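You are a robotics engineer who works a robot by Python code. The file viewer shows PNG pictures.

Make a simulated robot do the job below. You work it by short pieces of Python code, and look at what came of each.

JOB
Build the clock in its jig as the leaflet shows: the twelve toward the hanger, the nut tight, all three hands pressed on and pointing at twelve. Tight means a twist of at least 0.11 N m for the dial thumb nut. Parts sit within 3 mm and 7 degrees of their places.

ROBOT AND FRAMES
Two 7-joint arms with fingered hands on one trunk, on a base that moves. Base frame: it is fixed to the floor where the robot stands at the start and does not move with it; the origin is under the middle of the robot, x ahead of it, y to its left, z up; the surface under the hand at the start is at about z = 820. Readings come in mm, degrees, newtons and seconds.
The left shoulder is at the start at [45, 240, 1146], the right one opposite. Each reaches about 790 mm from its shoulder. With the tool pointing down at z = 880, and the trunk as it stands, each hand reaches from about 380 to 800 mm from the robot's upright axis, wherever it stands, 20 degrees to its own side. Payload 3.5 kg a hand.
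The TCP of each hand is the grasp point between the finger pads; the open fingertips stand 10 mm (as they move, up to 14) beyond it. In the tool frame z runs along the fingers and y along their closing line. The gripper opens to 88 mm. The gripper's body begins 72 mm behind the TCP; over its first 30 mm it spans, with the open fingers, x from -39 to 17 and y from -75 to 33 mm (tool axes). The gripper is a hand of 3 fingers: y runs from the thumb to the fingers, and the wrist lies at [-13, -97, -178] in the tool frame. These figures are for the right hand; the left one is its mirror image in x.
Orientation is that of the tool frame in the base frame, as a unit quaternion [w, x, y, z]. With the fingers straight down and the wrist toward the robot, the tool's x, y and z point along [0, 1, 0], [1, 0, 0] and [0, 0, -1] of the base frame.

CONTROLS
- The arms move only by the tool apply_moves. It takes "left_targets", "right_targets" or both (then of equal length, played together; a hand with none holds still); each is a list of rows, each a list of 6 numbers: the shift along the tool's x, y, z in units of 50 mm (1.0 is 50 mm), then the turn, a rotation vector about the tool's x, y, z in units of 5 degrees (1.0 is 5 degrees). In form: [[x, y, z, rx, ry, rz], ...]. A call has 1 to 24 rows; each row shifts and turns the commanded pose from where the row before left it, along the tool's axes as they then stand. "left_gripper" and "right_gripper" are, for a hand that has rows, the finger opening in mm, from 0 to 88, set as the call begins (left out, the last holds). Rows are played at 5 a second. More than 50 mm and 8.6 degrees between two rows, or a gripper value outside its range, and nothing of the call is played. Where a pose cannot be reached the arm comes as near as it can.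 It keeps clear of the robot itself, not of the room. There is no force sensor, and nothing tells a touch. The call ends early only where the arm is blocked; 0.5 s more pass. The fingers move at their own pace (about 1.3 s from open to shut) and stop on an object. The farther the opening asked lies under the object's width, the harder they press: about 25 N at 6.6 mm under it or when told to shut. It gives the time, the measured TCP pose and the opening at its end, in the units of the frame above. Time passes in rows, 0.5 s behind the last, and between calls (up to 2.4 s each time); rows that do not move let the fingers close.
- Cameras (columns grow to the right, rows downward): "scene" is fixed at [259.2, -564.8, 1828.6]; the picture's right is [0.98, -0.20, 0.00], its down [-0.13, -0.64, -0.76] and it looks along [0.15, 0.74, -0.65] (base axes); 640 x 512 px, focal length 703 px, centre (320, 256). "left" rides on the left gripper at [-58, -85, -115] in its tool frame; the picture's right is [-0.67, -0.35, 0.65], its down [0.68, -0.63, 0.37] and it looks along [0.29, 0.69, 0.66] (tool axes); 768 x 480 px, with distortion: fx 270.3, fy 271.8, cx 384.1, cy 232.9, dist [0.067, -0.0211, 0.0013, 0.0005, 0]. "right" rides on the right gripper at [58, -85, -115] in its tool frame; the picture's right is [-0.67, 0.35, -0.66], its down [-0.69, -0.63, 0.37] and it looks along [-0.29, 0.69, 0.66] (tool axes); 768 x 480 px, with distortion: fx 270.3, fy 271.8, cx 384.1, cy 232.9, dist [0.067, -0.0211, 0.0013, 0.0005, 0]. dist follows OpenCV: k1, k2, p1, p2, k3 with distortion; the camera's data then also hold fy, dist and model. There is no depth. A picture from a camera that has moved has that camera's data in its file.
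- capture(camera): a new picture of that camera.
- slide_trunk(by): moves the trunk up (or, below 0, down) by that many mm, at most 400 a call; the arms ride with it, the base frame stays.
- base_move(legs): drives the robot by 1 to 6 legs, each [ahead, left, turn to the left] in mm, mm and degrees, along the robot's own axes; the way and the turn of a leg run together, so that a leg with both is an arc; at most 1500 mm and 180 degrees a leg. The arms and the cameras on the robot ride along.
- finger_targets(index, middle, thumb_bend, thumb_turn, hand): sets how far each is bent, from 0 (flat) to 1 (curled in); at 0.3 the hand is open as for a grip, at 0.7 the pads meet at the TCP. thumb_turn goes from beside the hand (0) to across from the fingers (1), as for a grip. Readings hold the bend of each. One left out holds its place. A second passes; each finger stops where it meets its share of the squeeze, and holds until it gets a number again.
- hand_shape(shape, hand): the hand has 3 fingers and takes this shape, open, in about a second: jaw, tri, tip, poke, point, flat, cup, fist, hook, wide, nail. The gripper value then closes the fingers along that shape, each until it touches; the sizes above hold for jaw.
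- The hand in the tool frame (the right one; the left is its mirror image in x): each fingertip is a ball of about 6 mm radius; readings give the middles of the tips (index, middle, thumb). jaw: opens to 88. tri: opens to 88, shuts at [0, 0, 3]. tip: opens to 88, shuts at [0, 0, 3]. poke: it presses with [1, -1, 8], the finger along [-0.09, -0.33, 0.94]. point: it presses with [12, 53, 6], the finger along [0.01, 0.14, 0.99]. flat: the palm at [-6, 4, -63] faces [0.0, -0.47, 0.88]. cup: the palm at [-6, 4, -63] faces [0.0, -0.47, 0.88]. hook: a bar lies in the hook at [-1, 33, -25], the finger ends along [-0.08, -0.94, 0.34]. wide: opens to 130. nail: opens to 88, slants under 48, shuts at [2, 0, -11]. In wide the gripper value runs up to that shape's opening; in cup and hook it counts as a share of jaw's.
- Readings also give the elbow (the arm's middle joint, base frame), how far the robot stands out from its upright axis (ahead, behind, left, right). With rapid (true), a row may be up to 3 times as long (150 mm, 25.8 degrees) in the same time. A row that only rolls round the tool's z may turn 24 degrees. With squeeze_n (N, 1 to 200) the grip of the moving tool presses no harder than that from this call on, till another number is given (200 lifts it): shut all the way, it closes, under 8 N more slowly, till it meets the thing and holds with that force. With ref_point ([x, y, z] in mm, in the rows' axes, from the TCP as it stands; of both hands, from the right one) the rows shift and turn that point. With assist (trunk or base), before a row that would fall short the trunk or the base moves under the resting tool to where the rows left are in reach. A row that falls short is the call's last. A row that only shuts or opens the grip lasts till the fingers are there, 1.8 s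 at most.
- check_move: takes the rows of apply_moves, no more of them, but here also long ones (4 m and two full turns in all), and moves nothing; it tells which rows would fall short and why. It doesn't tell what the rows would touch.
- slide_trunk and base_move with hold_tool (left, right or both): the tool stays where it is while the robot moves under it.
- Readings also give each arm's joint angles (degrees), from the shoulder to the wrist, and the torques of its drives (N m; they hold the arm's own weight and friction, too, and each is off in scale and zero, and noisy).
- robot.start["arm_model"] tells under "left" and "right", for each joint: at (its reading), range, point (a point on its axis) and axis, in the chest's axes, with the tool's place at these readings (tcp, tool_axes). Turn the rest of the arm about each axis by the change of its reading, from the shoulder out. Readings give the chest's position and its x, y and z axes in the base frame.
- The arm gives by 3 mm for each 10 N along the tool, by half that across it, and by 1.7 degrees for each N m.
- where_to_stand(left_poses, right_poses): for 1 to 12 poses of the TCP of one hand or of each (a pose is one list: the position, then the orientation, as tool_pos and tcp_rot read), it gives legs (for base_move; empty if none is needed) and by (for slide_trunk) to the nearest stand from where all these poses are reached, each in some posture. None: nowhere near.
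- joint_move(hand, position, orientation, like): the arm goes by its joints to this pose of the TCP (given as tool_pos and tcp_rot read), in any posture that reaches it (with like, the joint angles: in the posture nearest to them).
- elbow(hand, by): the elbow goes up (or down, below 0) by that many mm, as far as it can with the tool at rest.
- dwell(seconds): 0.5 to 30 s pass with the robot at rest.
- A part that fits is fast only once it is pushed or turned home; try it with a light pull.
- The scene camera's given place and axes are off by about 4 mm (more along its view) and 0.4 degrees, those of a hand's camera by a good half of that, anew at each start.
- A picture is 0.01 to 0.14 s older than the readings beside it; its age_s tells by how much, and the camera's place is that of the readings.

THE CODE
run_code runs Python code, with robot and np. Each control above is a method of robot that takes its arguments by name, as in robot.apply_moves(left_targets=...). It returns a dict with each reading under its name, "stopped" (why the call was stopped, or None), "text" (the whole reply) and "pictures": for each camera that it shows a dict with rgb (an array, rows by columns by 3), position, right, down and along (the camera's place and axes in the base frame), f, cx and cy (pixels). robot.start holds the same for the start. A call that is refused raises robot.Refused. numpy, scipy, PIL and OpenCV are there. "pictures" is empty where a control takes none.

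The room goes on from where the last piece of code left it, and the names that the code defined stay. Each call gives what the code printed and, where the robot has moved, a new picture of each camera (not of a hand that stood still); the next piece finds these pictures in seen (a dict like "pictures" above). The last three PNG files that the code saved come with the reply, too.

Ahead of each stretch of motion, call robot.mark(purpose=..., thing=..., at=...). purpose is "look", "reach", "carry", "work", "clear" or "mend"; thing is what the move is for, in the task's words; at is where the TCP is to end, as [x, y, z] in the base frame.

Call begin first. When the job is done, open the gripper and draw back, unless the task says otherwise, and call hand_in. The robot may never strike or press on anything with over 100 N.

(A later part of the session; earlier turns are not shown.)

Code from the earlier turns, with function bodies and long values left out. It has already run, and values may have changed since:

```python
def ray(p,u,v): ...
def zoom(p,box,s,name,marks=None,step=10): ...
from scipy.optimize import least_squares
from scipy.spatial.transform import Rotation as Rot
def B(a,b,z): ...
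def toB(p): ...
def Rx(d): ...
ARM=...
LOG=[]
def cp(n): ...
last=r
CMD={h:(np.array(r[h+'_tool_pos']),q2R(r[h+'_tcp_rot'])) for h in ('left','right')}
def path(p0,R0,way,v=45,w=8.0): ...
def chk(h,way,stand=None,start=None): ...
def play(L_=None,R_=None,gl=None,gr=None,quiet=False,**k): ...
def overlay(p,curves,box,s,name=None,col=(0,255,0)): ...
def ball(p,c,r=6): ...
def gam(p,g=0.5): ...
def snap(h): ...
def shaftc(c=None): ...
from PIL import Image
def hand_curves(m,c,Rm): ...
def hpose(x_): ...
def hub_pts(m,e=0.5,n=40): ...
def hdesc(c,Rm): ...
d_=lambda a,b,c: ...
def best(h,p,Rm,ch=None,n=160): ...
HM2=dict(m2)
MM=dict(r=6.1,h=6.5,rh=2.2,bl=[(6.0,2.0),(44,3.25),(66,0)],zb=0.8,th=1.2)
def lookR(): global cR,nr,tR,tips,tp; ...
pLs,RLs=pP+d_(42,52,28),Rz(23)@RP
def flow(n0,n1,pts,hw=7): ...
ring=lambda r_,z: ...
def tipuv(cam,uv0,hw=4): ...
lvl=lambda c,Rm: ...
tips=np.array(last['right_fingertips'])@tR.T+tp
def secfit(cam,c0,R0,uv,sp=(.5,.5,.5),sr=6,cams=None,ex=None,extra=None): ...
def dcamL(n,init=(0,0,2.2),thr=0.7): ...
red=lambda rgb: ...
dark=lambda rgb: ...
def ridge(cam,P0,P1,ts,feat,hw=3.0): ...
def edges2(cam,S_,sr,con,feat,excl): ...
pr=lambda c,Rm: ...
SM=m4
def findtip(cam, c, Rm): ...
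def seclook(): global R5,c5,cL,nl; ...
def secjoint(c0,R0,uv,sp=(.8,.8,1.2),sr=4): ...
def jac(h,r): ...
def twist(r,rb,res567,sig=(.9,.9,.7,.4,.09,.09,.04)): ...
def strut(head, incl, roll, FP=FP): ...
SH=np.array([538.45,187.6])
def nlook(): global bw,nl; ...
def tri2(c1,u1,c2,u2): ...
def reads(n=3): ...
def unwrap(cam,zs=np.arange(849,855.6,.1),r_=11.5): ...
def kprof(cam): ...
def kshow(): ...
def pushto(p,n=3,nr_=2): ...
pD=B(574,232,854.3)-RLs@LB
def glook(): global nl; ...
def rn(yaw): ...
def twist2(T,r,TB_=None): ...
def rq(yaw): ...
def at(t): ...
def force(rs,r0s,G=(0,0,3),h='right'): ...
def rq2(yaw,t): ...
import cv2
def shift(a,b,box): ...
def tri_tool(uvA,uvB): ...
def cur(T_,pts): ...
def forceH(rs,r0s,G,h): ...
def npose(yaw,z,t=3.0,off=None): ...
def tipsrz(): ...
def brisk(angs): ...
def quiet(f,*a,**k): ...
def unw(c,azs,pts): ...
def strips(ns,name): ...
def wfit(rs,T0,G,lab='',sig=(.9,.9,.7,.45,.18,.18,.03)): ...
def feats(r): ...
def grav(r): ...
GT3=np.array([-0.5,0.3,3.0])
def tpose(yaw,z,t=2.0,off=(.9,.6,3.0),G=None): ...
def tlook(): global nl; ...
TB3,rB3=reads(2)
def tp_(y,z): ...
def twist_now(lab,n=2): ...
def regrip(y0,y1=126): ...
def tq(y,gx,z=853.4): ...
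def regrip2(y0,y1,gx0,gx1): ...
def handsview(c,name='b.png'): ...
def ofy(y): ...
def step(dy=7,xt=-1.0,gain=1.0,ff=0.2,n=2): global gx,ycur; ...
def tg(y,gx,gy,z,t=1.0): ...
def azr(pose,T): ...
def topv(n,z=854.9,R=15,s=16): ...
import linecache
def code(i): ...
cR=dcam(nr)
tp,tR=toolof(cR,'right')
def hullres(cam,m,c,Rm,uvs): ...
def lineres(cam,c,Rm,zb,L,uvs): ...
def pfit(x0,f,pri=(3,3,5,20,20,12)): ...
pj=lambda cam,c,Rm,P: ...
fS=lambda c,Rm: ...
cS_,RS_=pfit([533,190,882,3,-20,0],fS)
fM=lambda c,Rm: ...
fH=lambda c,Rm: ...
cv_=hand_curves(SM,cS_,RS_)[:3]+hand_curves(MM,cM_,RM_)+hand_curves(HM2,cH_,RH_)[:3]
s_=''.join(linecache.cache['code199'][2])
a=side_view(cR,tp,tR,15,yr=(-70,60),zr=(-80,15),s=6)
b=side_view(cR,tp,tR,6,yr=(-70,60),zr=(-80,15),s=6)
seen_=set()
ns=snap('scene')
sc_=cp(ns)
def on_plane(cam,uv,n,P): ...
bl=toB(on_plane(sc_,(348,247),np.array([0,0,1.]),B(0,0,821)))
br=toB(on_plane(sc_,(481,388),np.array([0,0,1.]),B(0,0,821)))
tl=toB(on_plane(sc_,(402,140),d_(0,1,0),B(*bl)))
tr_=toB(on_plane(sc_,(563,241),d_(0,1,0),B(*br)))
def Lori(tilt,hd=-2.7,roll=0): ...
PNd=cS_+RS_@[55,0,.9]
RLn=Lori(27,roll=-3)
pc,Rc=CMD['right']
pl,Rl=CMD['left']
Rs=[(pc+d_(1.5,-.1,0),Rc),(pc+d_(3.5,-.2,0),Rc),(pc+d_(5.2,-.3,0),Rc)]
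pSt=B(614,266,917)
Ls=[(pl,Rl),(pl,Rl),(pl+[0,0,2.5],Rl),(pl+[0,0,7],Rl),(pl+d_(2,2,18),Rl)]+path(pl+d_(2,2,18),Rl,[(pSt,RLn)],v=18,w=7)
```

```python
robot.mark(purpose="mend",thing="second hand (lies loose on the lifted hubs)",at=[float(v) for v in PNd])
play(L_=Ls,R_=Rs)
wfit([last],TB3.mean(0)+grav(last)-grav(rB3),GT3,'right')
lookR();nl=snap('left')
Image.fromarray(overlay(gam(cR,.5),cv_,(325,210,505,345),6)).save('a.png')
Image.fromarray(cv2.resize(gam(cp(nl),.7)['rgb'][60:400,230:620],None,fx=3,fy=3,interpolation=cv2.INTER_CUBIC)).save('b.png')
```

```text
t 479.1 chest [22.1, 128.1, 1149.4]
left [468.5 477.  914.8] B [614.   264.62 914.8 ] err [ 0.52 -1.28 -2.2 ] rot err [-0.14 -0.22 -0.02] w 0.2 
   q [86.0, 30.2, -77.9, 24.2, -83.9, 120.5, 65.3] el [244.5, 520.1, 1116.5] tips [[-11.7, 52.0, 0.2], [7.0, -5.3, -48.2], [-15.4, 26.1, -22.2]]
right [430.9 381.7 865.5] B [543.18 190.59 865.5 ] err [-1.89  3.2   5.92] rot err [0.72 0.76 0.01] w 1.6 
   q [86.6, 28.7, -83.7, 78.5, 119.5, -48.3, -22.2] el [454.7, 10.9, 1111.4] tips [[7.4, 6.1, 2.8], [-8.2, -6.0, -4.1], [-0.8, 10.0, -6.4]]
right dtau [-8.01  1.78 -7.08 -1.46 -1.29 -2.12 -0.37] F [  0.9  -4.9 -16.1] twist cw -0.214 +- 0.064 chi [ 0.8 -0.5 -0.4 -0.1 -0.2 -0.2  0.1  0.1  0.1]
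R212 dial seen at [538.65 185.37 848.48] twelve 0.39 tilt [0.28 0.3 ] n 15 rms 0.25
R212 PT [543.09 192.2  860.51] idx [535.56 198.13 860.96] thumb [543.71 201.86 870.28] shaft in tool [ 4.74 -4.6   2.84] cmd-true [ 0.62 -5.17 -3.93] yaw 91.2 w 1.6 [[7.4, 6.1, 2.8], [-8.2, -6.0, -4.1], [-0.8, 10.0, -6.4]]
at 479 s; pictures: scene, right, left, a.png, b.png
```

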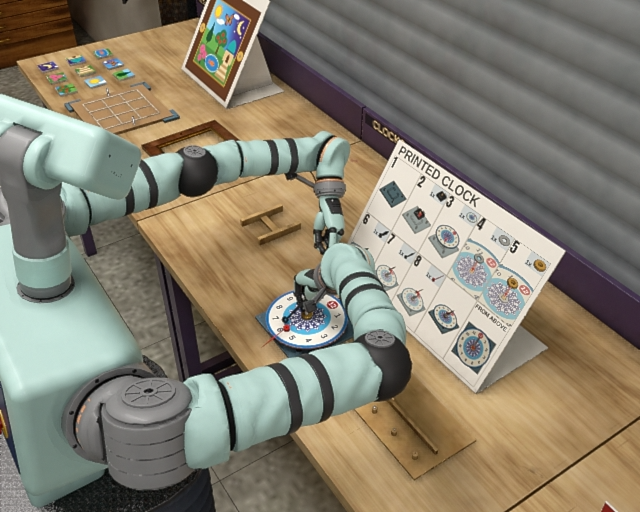

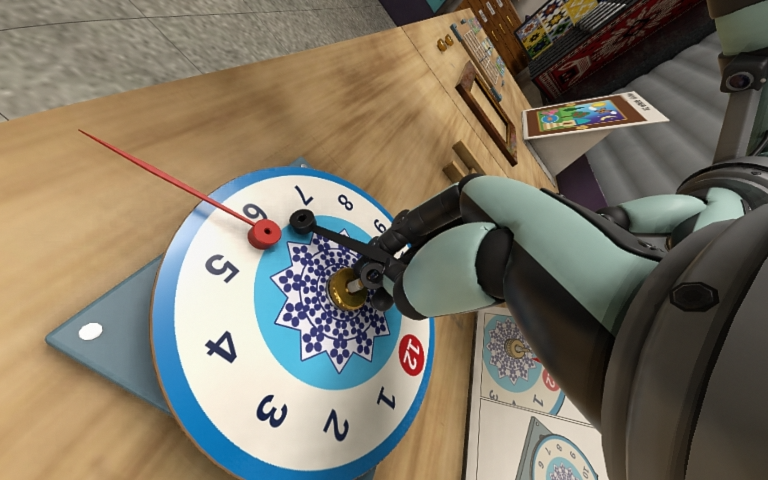

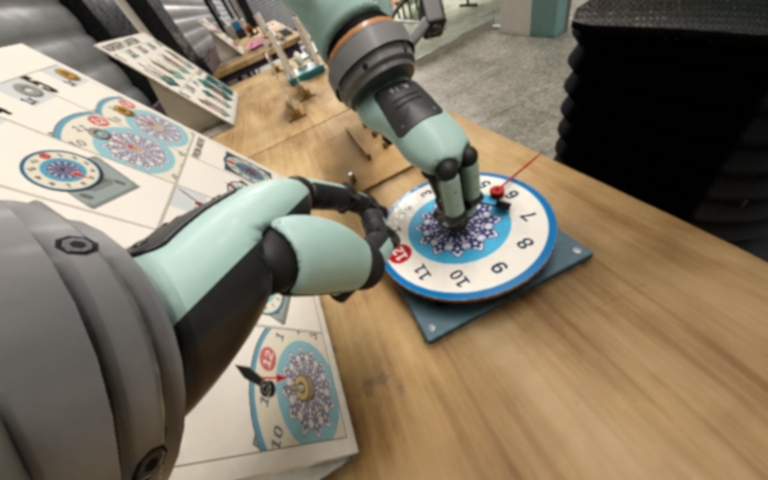

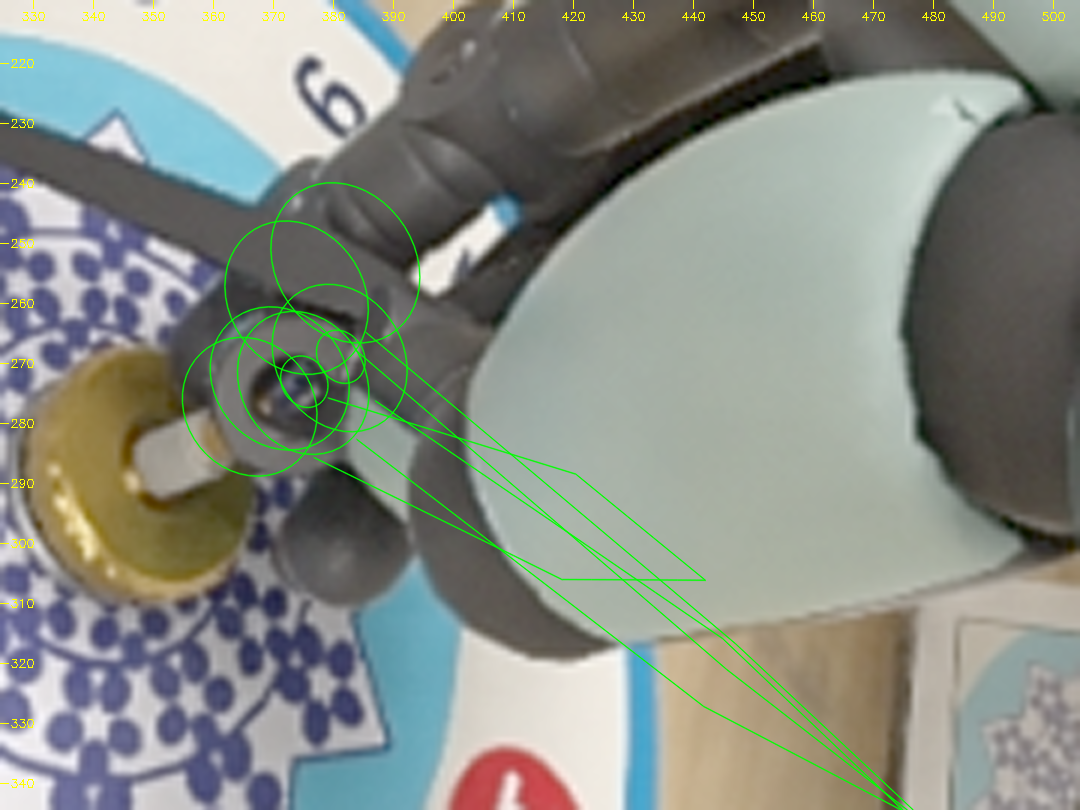

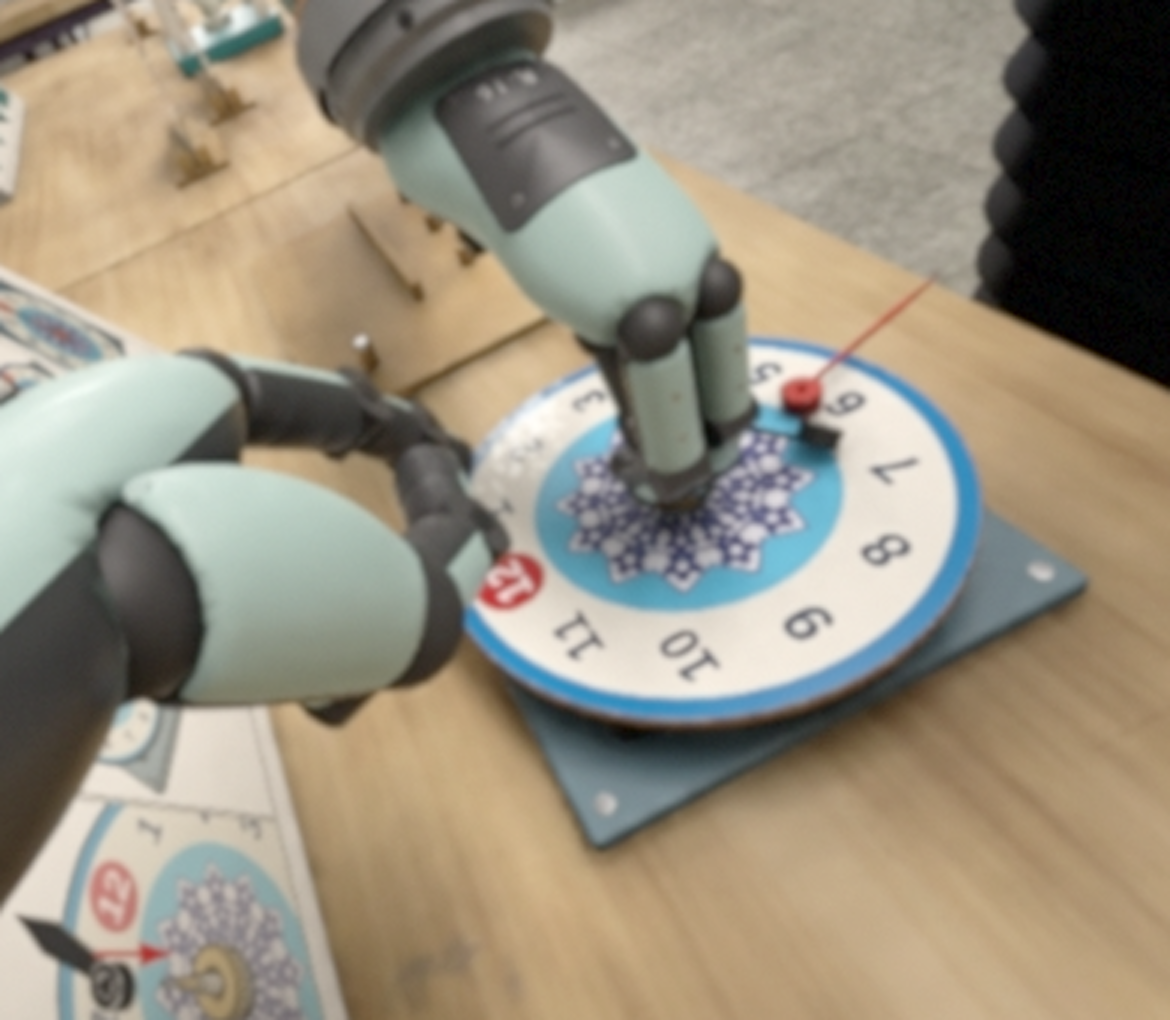

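```python
cL=dcamL(nl)
Image.fromarray(zoom(gam(cR,.5),(235,190,425,320),7,None)).save('a.png')
Image.fromarray(zoom(gam(cL,.6),(420,145,550,245),10,None)).save('b.png')
Image.fromarray(zoom(gam(cR,.45),(335,225,420,315),13,None)).save('c.png')
print('left cam',toB(cL['position']),'right cam',toB(cR['position']))
print(robot.check_move(right_targets=[[0,0,0,0,0,0]])['text'],toB(tp),toB(CMD['right'][0]))
```

```text
L167 dial at [538.96 186.27 849.03] [ 0.44 -0.47 -0.01] n 11 rms 0.27
left cam [ 619.56  357.05 1035.98] right cam [489.77 104.73 972.47]
every row is in reach
right fingertips at the last pose, as now bent (base frame): [[424.0, 381.0, 855.0], [443.0, 375.0, 861.0], [429.0, 388.0, 864.0]] [543.1  192.09 863.51] [543.72 186.92 859.58]
at 479 s; pictures: scene, a.png, b.png, c.png
```

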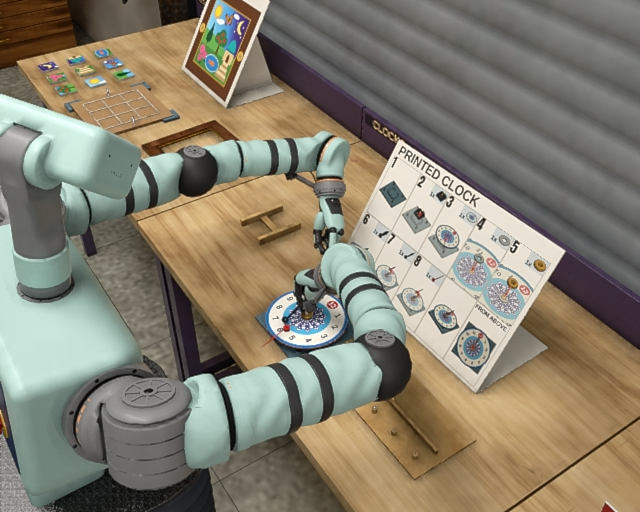

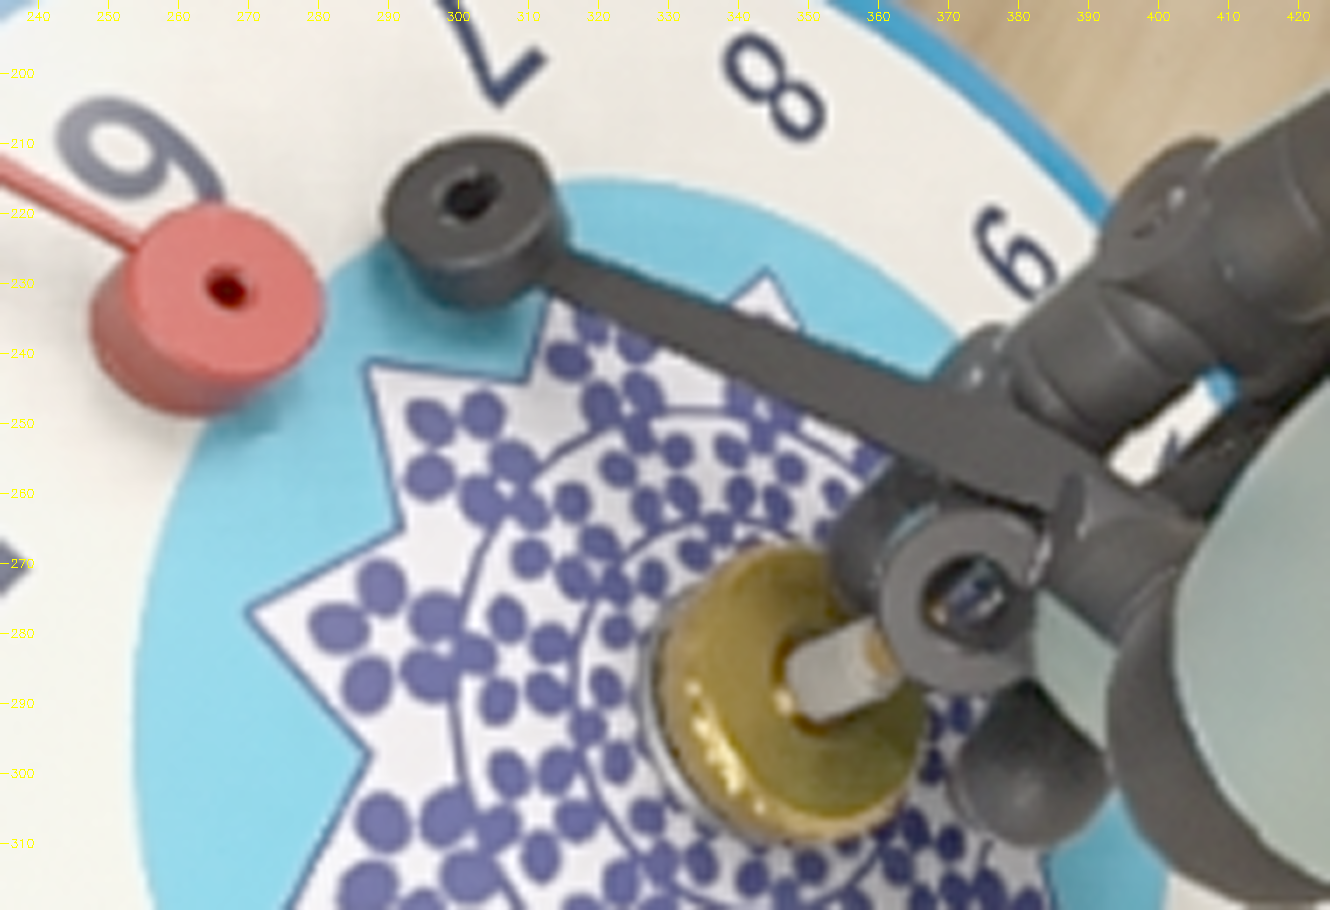

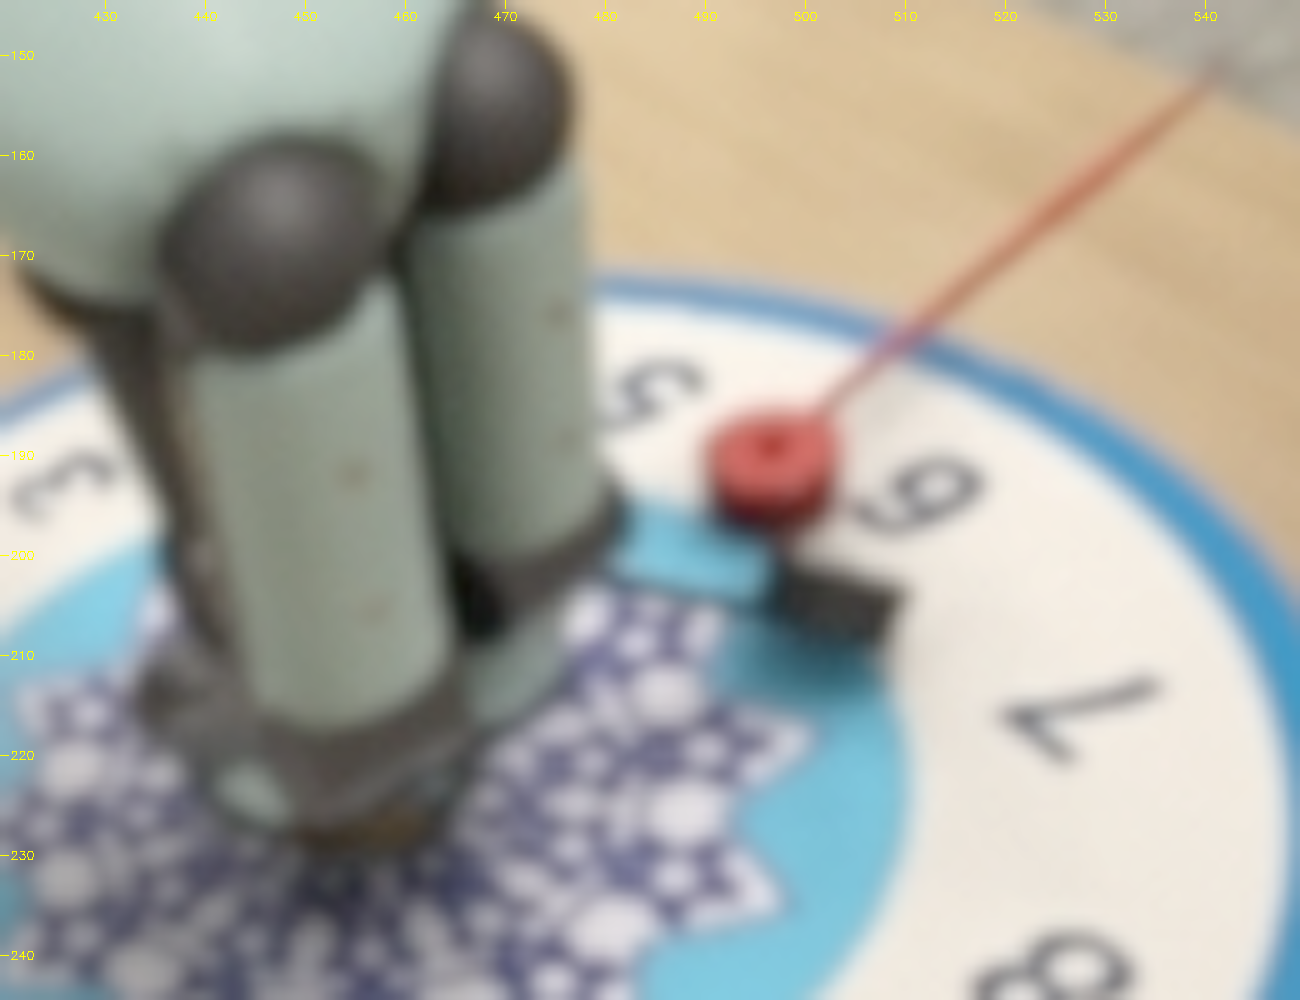

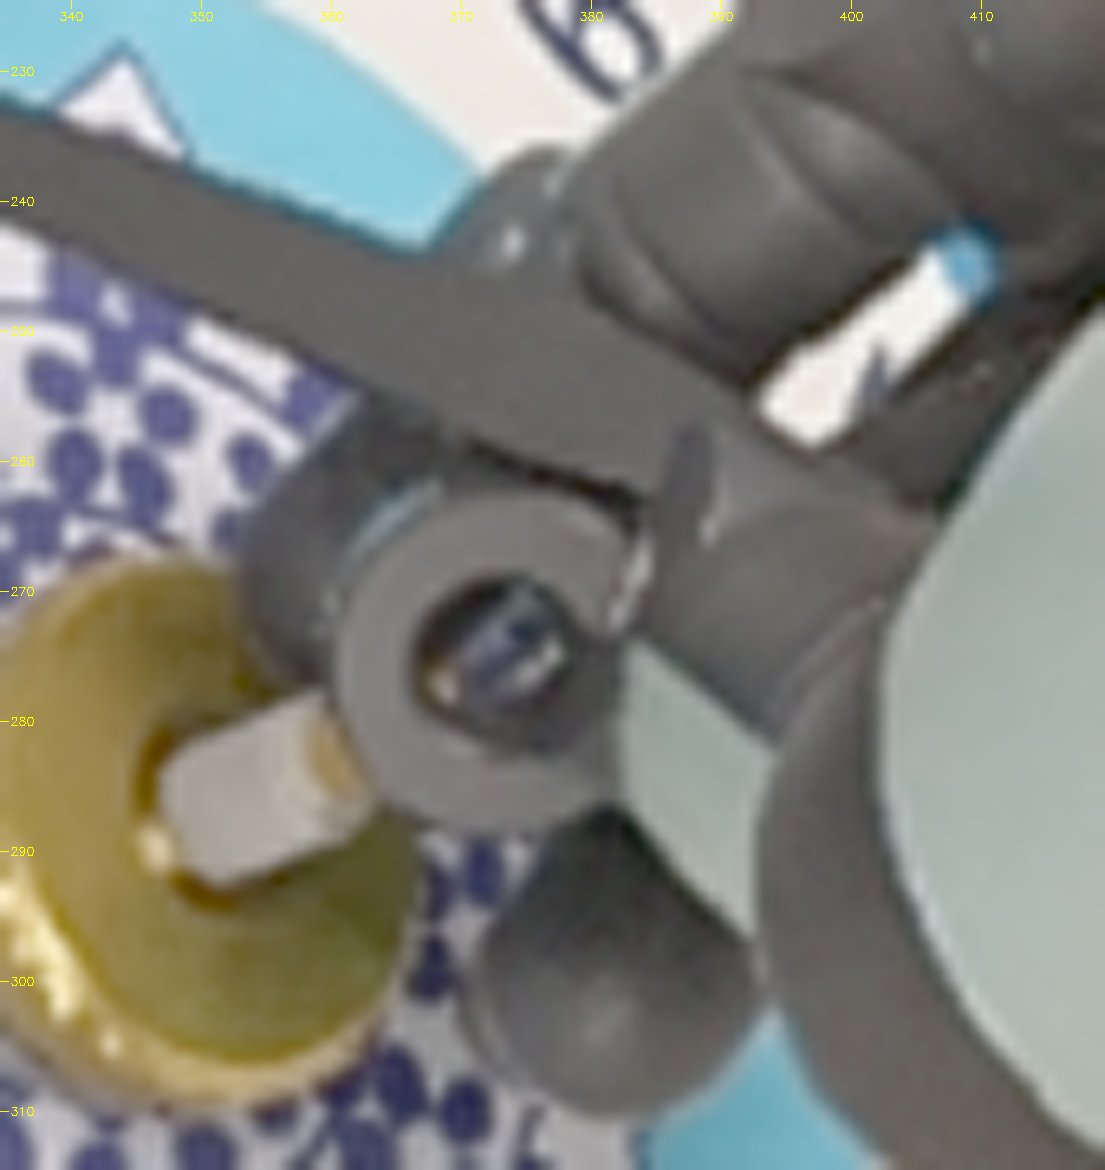

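```python
Image.fromarray(zoom(gam(cR,.7),(65,115,125,160),14,None)).save('c.png')
def pfit2(c0,R0,f,pri=(4,4,4,25,25,25)):
    g=lambda x:(c0+x[:3],Rot.from_rotvec(np.radians(x[3:])).as_matrix()@R0)
    s=least_squares(lambda x:np.r_[f(*g(x)),x/np.array(pri)],np.zeros(6),loss='soft_l1',jac='3-point')
    sd=np.sqrt(np.diag(np.linalg.inv(s.jac.T@s.jac)));c,Rm=g(s.x);print(hdesc(c,Rm),'\n  sd',sd.round(1),'res',s.fun[:-6].round(1));return c,Rm
def low(m,c,Rm): return (hub_pts(m)@Rm.T+c)[:,2].min()
fS=lambda c,Rm:np.r_[(pj(cR,c,Rm,[0,0,0])-[266.6,230.8])/.5,(pj(cL,c,Rm,[0,0,0])-[496.4,188.6])/.6,(pj(cR,c,Rm,[70,0,.9])-[79,129])/1.5,lineres(cL,c,Rm,.9,69,np.array([(510,177.8),(530,161.5)]))/.5,lineres(cR,c,Rm,.9,69,np.array([(240,216.3),(250,222)]))/.5,
   hullres(cR,SM,c,Rm,[(247.3,234),(262,248.8),(252,244.5),(280.7,234),(266,218.3)])/.5,(low(SM,c,Rm)-847.5)/.5]
c0_,R0_=hpose([491,178,855.9,180,0,180]);cS_,RS_=pfit2(c0_,R0_,fS)
fM=lambda c,Rm:np.r_[(pj(cR,c,Rm,[0,0,MM['h']])-[301,218])/.5,hullres(cR,MM,c,Rm,[(288.8,220),(302,208.7),(315.2,221),(302,233.4),(293,228.5)])/.5,lineres(cR,c,Rm,.8,66,np.array([(322,231),(345,240.5),(365,249),(380,256)]))/.6,
   lineres(cL,c,Rm,.8,66,np.array([(484,203),(494,205)]))/.5,hullres(cL,MM,c,Rm,[(497,199.8),(509.8,203.5),(507.5,209.6),(503,201)])/.7,(low(MM,c,Rm)-847.5)/.5]
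c0_,R0_=hpose([497,200,851,-5,-30,0]);cM_,RM_=pfit2(c0_,R0_,fM)
print('minute tip',toB(cM_+RM_@[66,0,.8]),'centre',toB(cM_+RM_@[0,0,3.25]),'second centre',toB(cS_+RS_@[0,0,4.2]),'tip',toB(cS_+RS_@[70,0,.9]))
fH=lambda c,Rm:np.r_[(pj(cR,c,Rm,[0,0,HM2['h']])-[373.3,275.3])/.5,hullres(cR,HM2,c,Rm,[(360,275),(364,265),(373,261.5),(372,288.4),(363,284)])/.5,toB(c+Rm@[0,0,3.5]-B(*SH,875))/np.array([1.2,1.2,5])]
c0_,R0_=hpose([539,188,872,0,-30,15]);cH_,RH_=pfit2(c0_,R0_,fH)
cv_=hand_curves(SM,cS_,RS_)[:3]+hand_curves(MM,cM_,RM_)+hand_curves(HM2,cH_,RH_)
Image.fromarray(overlay(gam(cR,.5),cv_+[ball(cR,t,5.5) for t in tips]+shaftc(SH),(235,190,425,320),7)).save('a.png')
Image.fromarray(overlay(gam(cL,.6),cv_,(410,145,550,245),9)).save('b.png')
```

```text
foot [487.7  179.01 856.08] heading -165.6 blade rise -1.6 axis [ 0.01  0.08 -1.  ] 
  sd [0.2 0.4 0.4 2.9 1.9 1.2] res [ 1.6 -0.5 -0.6 -0.9 -3.5 -1.9 -0.4 -1.7  0.6  0.2  0.2  0.1 -0.4 -0.2  0.  -0.5]
foot [498.17 199.81 851.49] heading -7.6 blade rise 39.1 axis [-0.63 -0.32  0.71] 
  sd [0.2 0.3 0.3 3.1 1.3 2. ] res [-0.8 -0.7  0.7  0.1 -0.1 -0.4  0.1 -0.3 -0.5 -0.4  0.7  0.1  0.6 -0.6 -1.   0.2 -0.5  0.1]
minute tip [548.45 192.75 893.67] centre [496.14 198.76 853.8 ] second centre [487.72 179.36 851.9 ] tip [419.93 161.68 853.29]
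foot [538.55 189.22 872.45] heading 1.7 blade rise 25.8 axis [-0.36 -0.51  0.78] 
  sd [ 0.3  1.1  1.3  6.7 13.  21.6] res [-0.3 -1.7  0.1  0.9  0.7  0.2 -0.1 -1.  -0.1  0. ]
at 479 s; pictures: c.png, a.png, b.png
```

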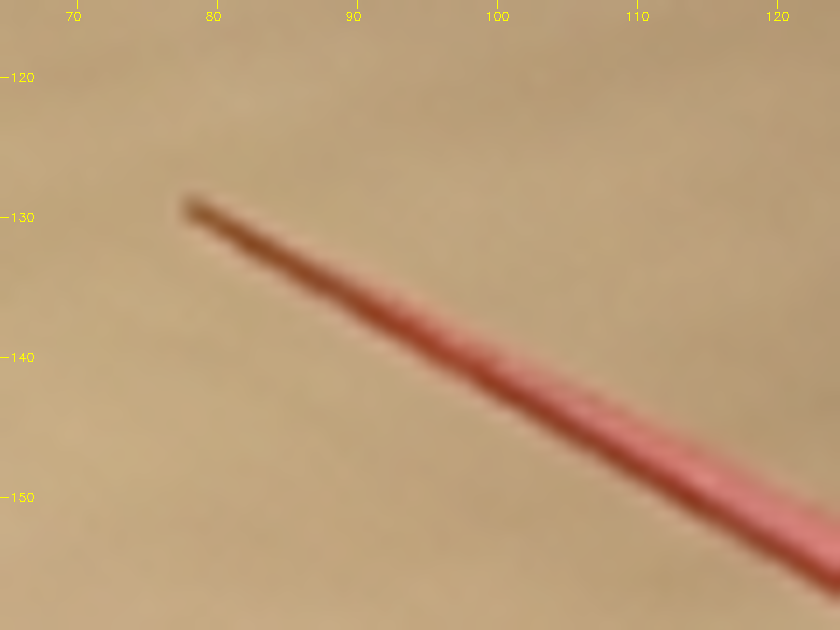

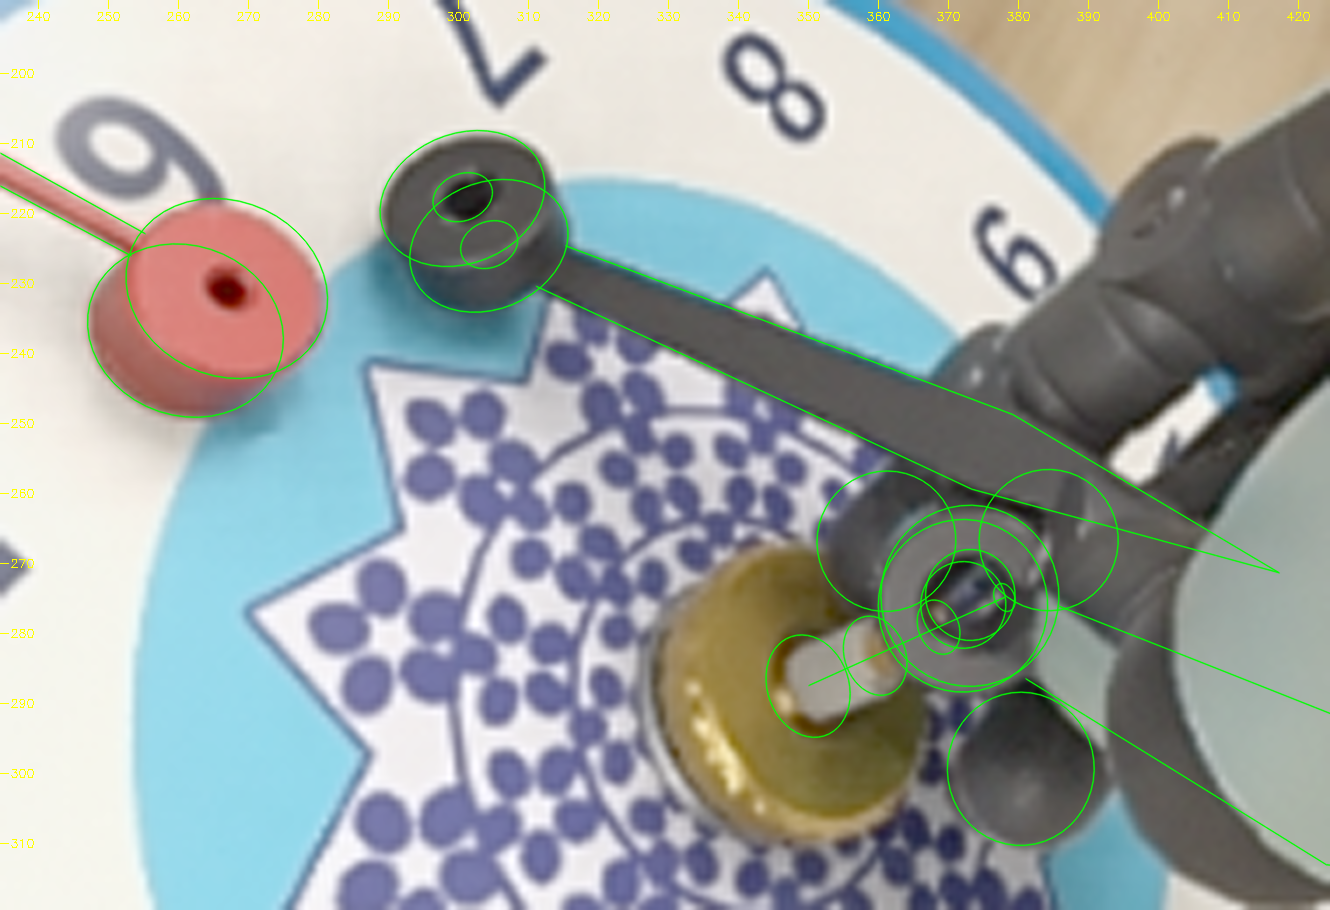

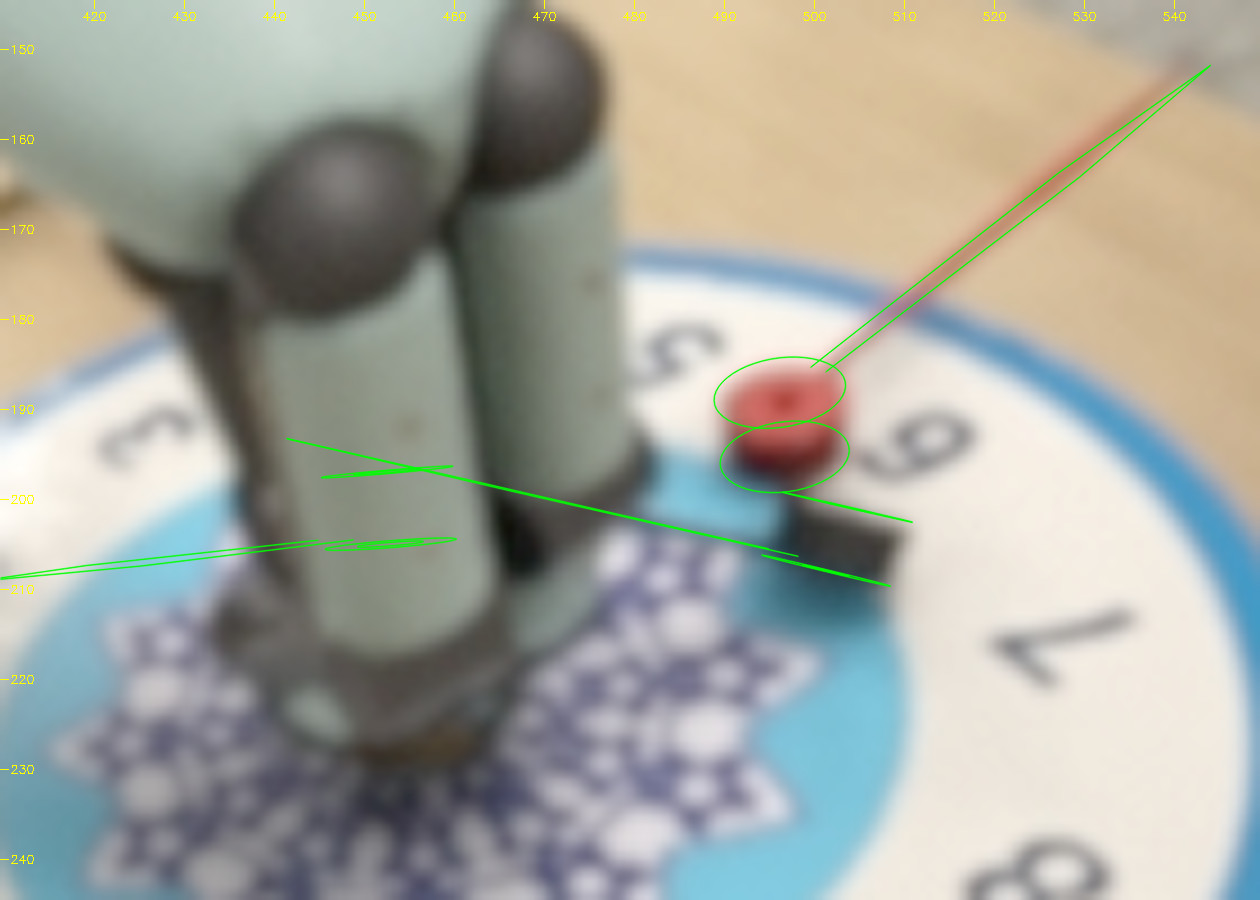

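```python
pc,Rc=CMD['right']
Rs=[(B(*P_),Rc) for P_ in ((545.5,189,862),(548,191,865),(550.5,191.8,867),(551.5,191.8,867.6),(551.5,191.8,867.6))]
robot.mark(purpose="mend",thing="hour hand (let it settle on the shaft)",at=[float(v) for v in Rs[-1][0]])
play(R_=Rs,gr=30,squeeze_n=25)
wfit([last],TB3.mean(0)+grav(last)-grav(rB3),GT3,'right')
lookR();nl=snap('left');cL=dcamL(nl)
Image.fromarray(zoom(gam(cR,.5),(225,190,455,370),6,None)).save('a.png')
Image.fromarray(zoom(gam(cL,.6),(390,145,550,265),8,None)).save('b.png')
```

```text
t 481.1 chest [25.3, 127.1, 1147.8]
right [438.2 385.4 866.2] B [551.34 191.26 866.2 ] err [ 0.05 -0.56 -1.4 ] rot err [-0.11  0.24  0.01] w 32.0 
   q [87.2, 27.5, -83.3, 76.1, 120.3, -50.0, -22.7] el [452.8, 20.2, 1113.9] tips [[7.2, 21.2, 3.1], [-6.9, 21.0, 2.8], [-0.3, -22.0, 2.2]]
right dtau [ 0.09 -0.74 -0.14  0.12  0.08  0.    0.01] F [-0.4  0.6 -0.5] twist cw 0.000 +- 0.062 chi [-0.3  0.3  0.1  0.2 -0.   0.2 -0.  -0.  -0. ]
R213 dial seen at [538.33 185.31 847.98] twelve 0.35 tilt [0.15 0.01] n 13 rms 0.22
R213 PT [551.8  193.49 861.65] idx [544.11 214.51 862.02] thumb [552.62 171.49 861.96] shaft in tool [13.49 -5.68  2.89] cmd-true [-0.31 -1.63  2.95] yaw 91.3 w 32.0 [[7.2, 21.2, 3.1], [-6.9, 21.0, 2.8], [-0.3, -22.0, 2.2]]
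L168 dial at [538.06 185.11 848.22] [ 0.55  0.53 -0.66] n 9 rms 0.29
at 481 s; pictures: scene, right, a.png, b.png
```

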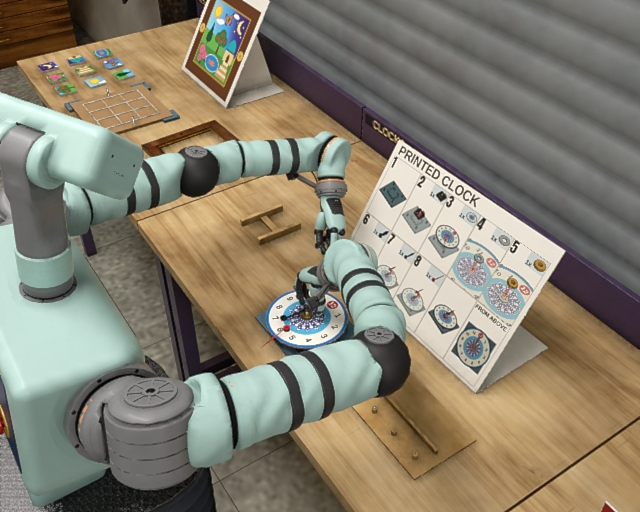

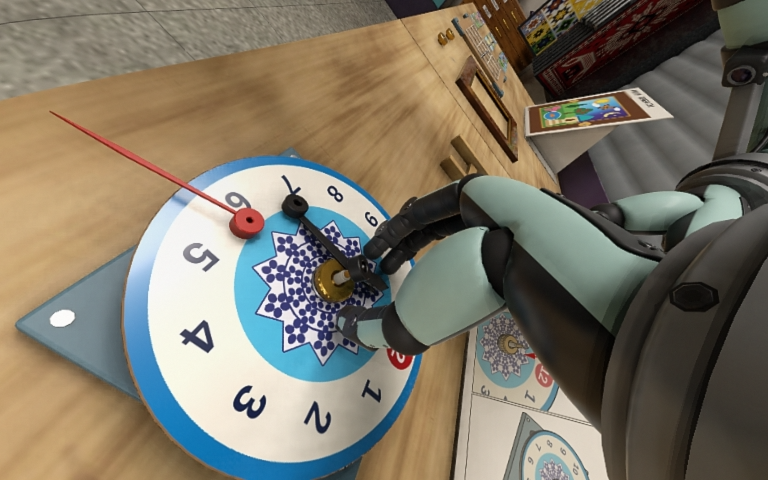

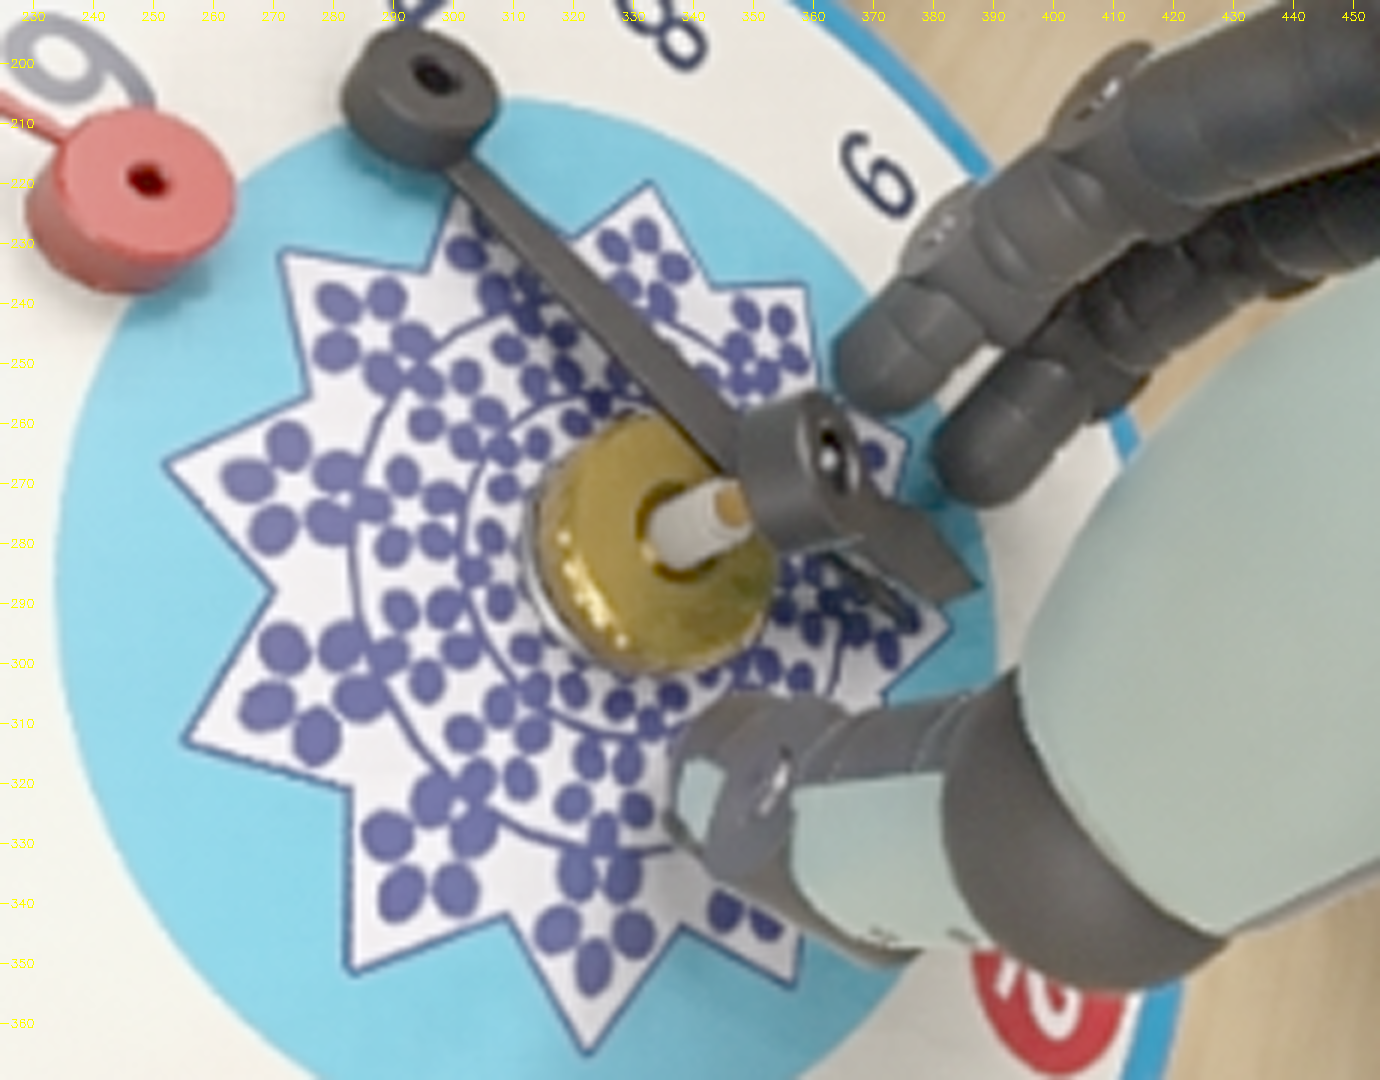

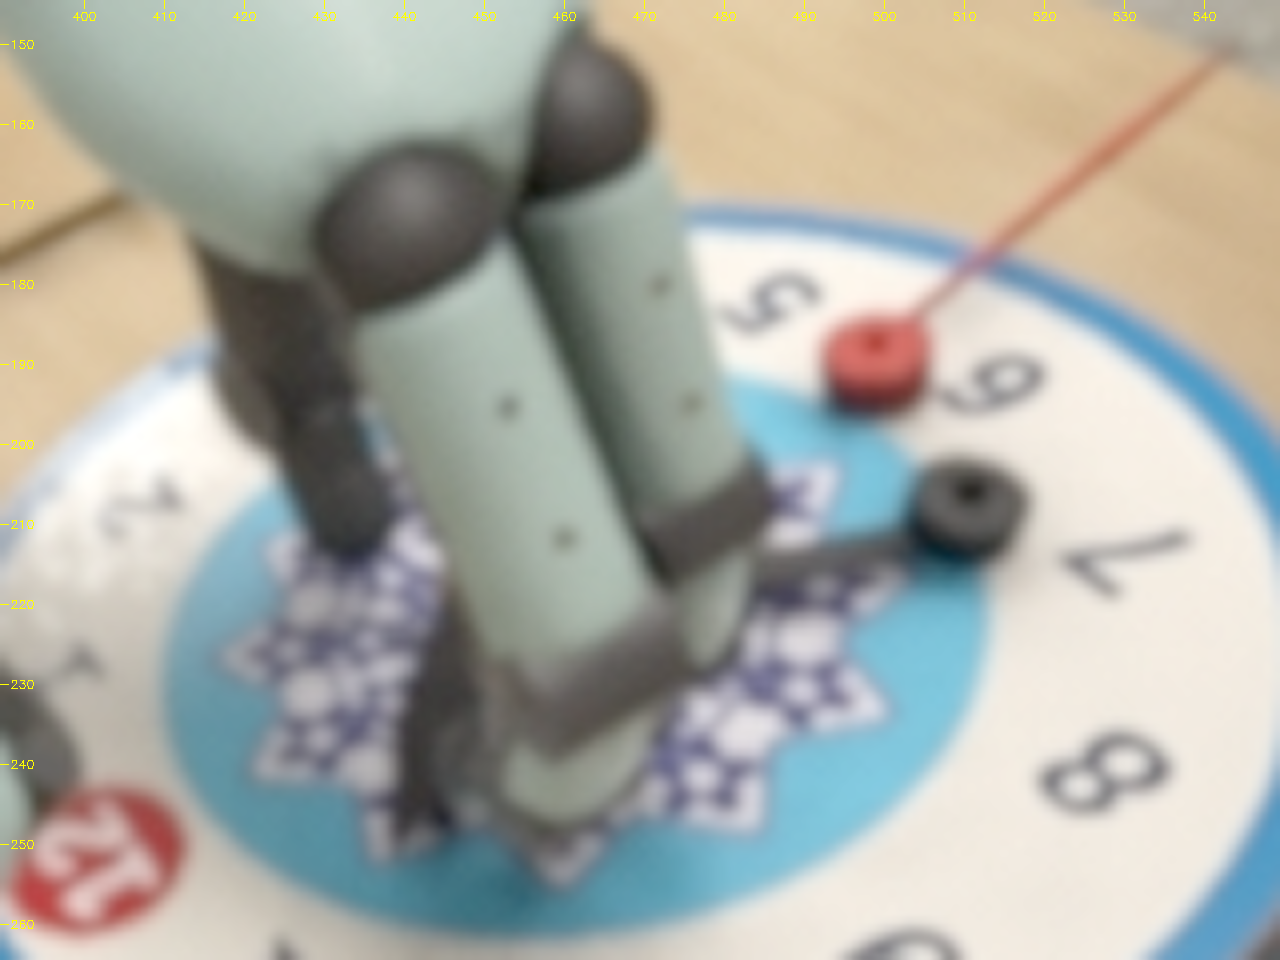

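```python
fM=lambda c,Rm:np.r_[(pj(cR,c,Rm,[0,0,MM['h']])-[296.2,202.0])/.5,(pj(cL,c,Rm,[0,0,MM['h']])-[510.3,205.7])/.8,hullres(cR,MM,c,Rm,[(281.2,205.5),(293,193.5),(307.2,206),(294,217.5),(285,214)])/.5,lineres(cR,c,Rm,.8,66,np.array([(304,219.5),(320,236),(340,257.5)]))/.6,
   (pj(cR,c,Rm,[66,0,.8])-[376,294])/1.5,lineres(cL,c,Rm,.8,66,np.array([(486,215.3),(500,213)]))/.6,(low(MM,c,Rm)-847.5)/.4]
c0_,R0_=hpose([495,203,848.5,-7,-9,0]);cM_,RM_=pfit2(c0_,R0_,fM)
print('minute tip',toB(cM_+RM_@[66,0,.8]),'centre',toB(cM_+RM_@[0,0,3.25]))
fH=lambda c,Rm:np.r_[(pj(cR,c,Rm,[0,0,HM2['h']])-[362.5,265.5])/.7,hullres(cR,HM2,c,Rm,[(347.3,262),(349,258),(360,254.3),(349,274),(354,281),(368.2,265)])/.6,(pj(cR,c,Rm,[45,0,1])-[388.3,287.5])/.7,(pj(cL,c,Rm,[45,0,1])-[439,250])/2,
   ((c+Rm@[45.3,0,.3])[2]-847.5)/.5,toB(c+Rm@[0,0,3.5]-B(*SH,873))/np.array([1.2,1.2,5])]
c0_,R0_=hpose([538,187.5,869,25,30,0]);cH_,RH_=pfit2(c0_,R0_,fH)
print('hour centre',toB(cH_+RH_@[0,0,3.5]),'top',toB(cH_+RH_@[0,0,7]),'tip',toB(cH_+RH_@[45.5,0,1]),'y',toB(RH_[:,1]))
cv_=hand_curves(SM,cS_,RS_)[:3]+hand_curves(MM,cM_,RM_)+hand_curves(HM2,cH_,RH_)
Image.fromarray(overlay(gam(cR,.45),cv_+shaftc(SH),(275,185,400,310),9)).save('a.png')
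Image.fromarray(zoom(gam(cR,.4),(325,240,400,305),15,None)).save('b.png')
```

```text
foot [496.86 205.84 848.59] heading -11.8 blade rise 11.1 axis [-0.19  0.01  0.98] 
  sd [0.2 0.4 0.3 4.1 1.5 1.1] res [-0.   0.2  1.6 -0.3  0.2 -0.   0.2 -0.4  0.4 -0.1 -0.3  0.5 -0.2  0.4  0.3 -0.5  0. ]
minute tip [560.1  192.56 862.05] centre [496.23 205.88 851.78]
foot [538.61 189.39 867.51] heading 34.1 blade rise -25.1 axis [0.29 0.33 0.9 ] 
  sd [0.3 1.4 1.6 2.4 2.8 2.3] res [ 2.5  0.2 -1.   0.2 -0.  -0.6  0.3 -0.1 -1.3  0.1 -0.2  2.6  2.1  1.   2.5 -0.5]
hour centre [539.61 190.55 870.66] top [540.61 191.71 873.81] tip [572.98 212.84 849.08] y [-0.6  0.8 -0.1]
at 481 s; pictures: a.png, b.png
```

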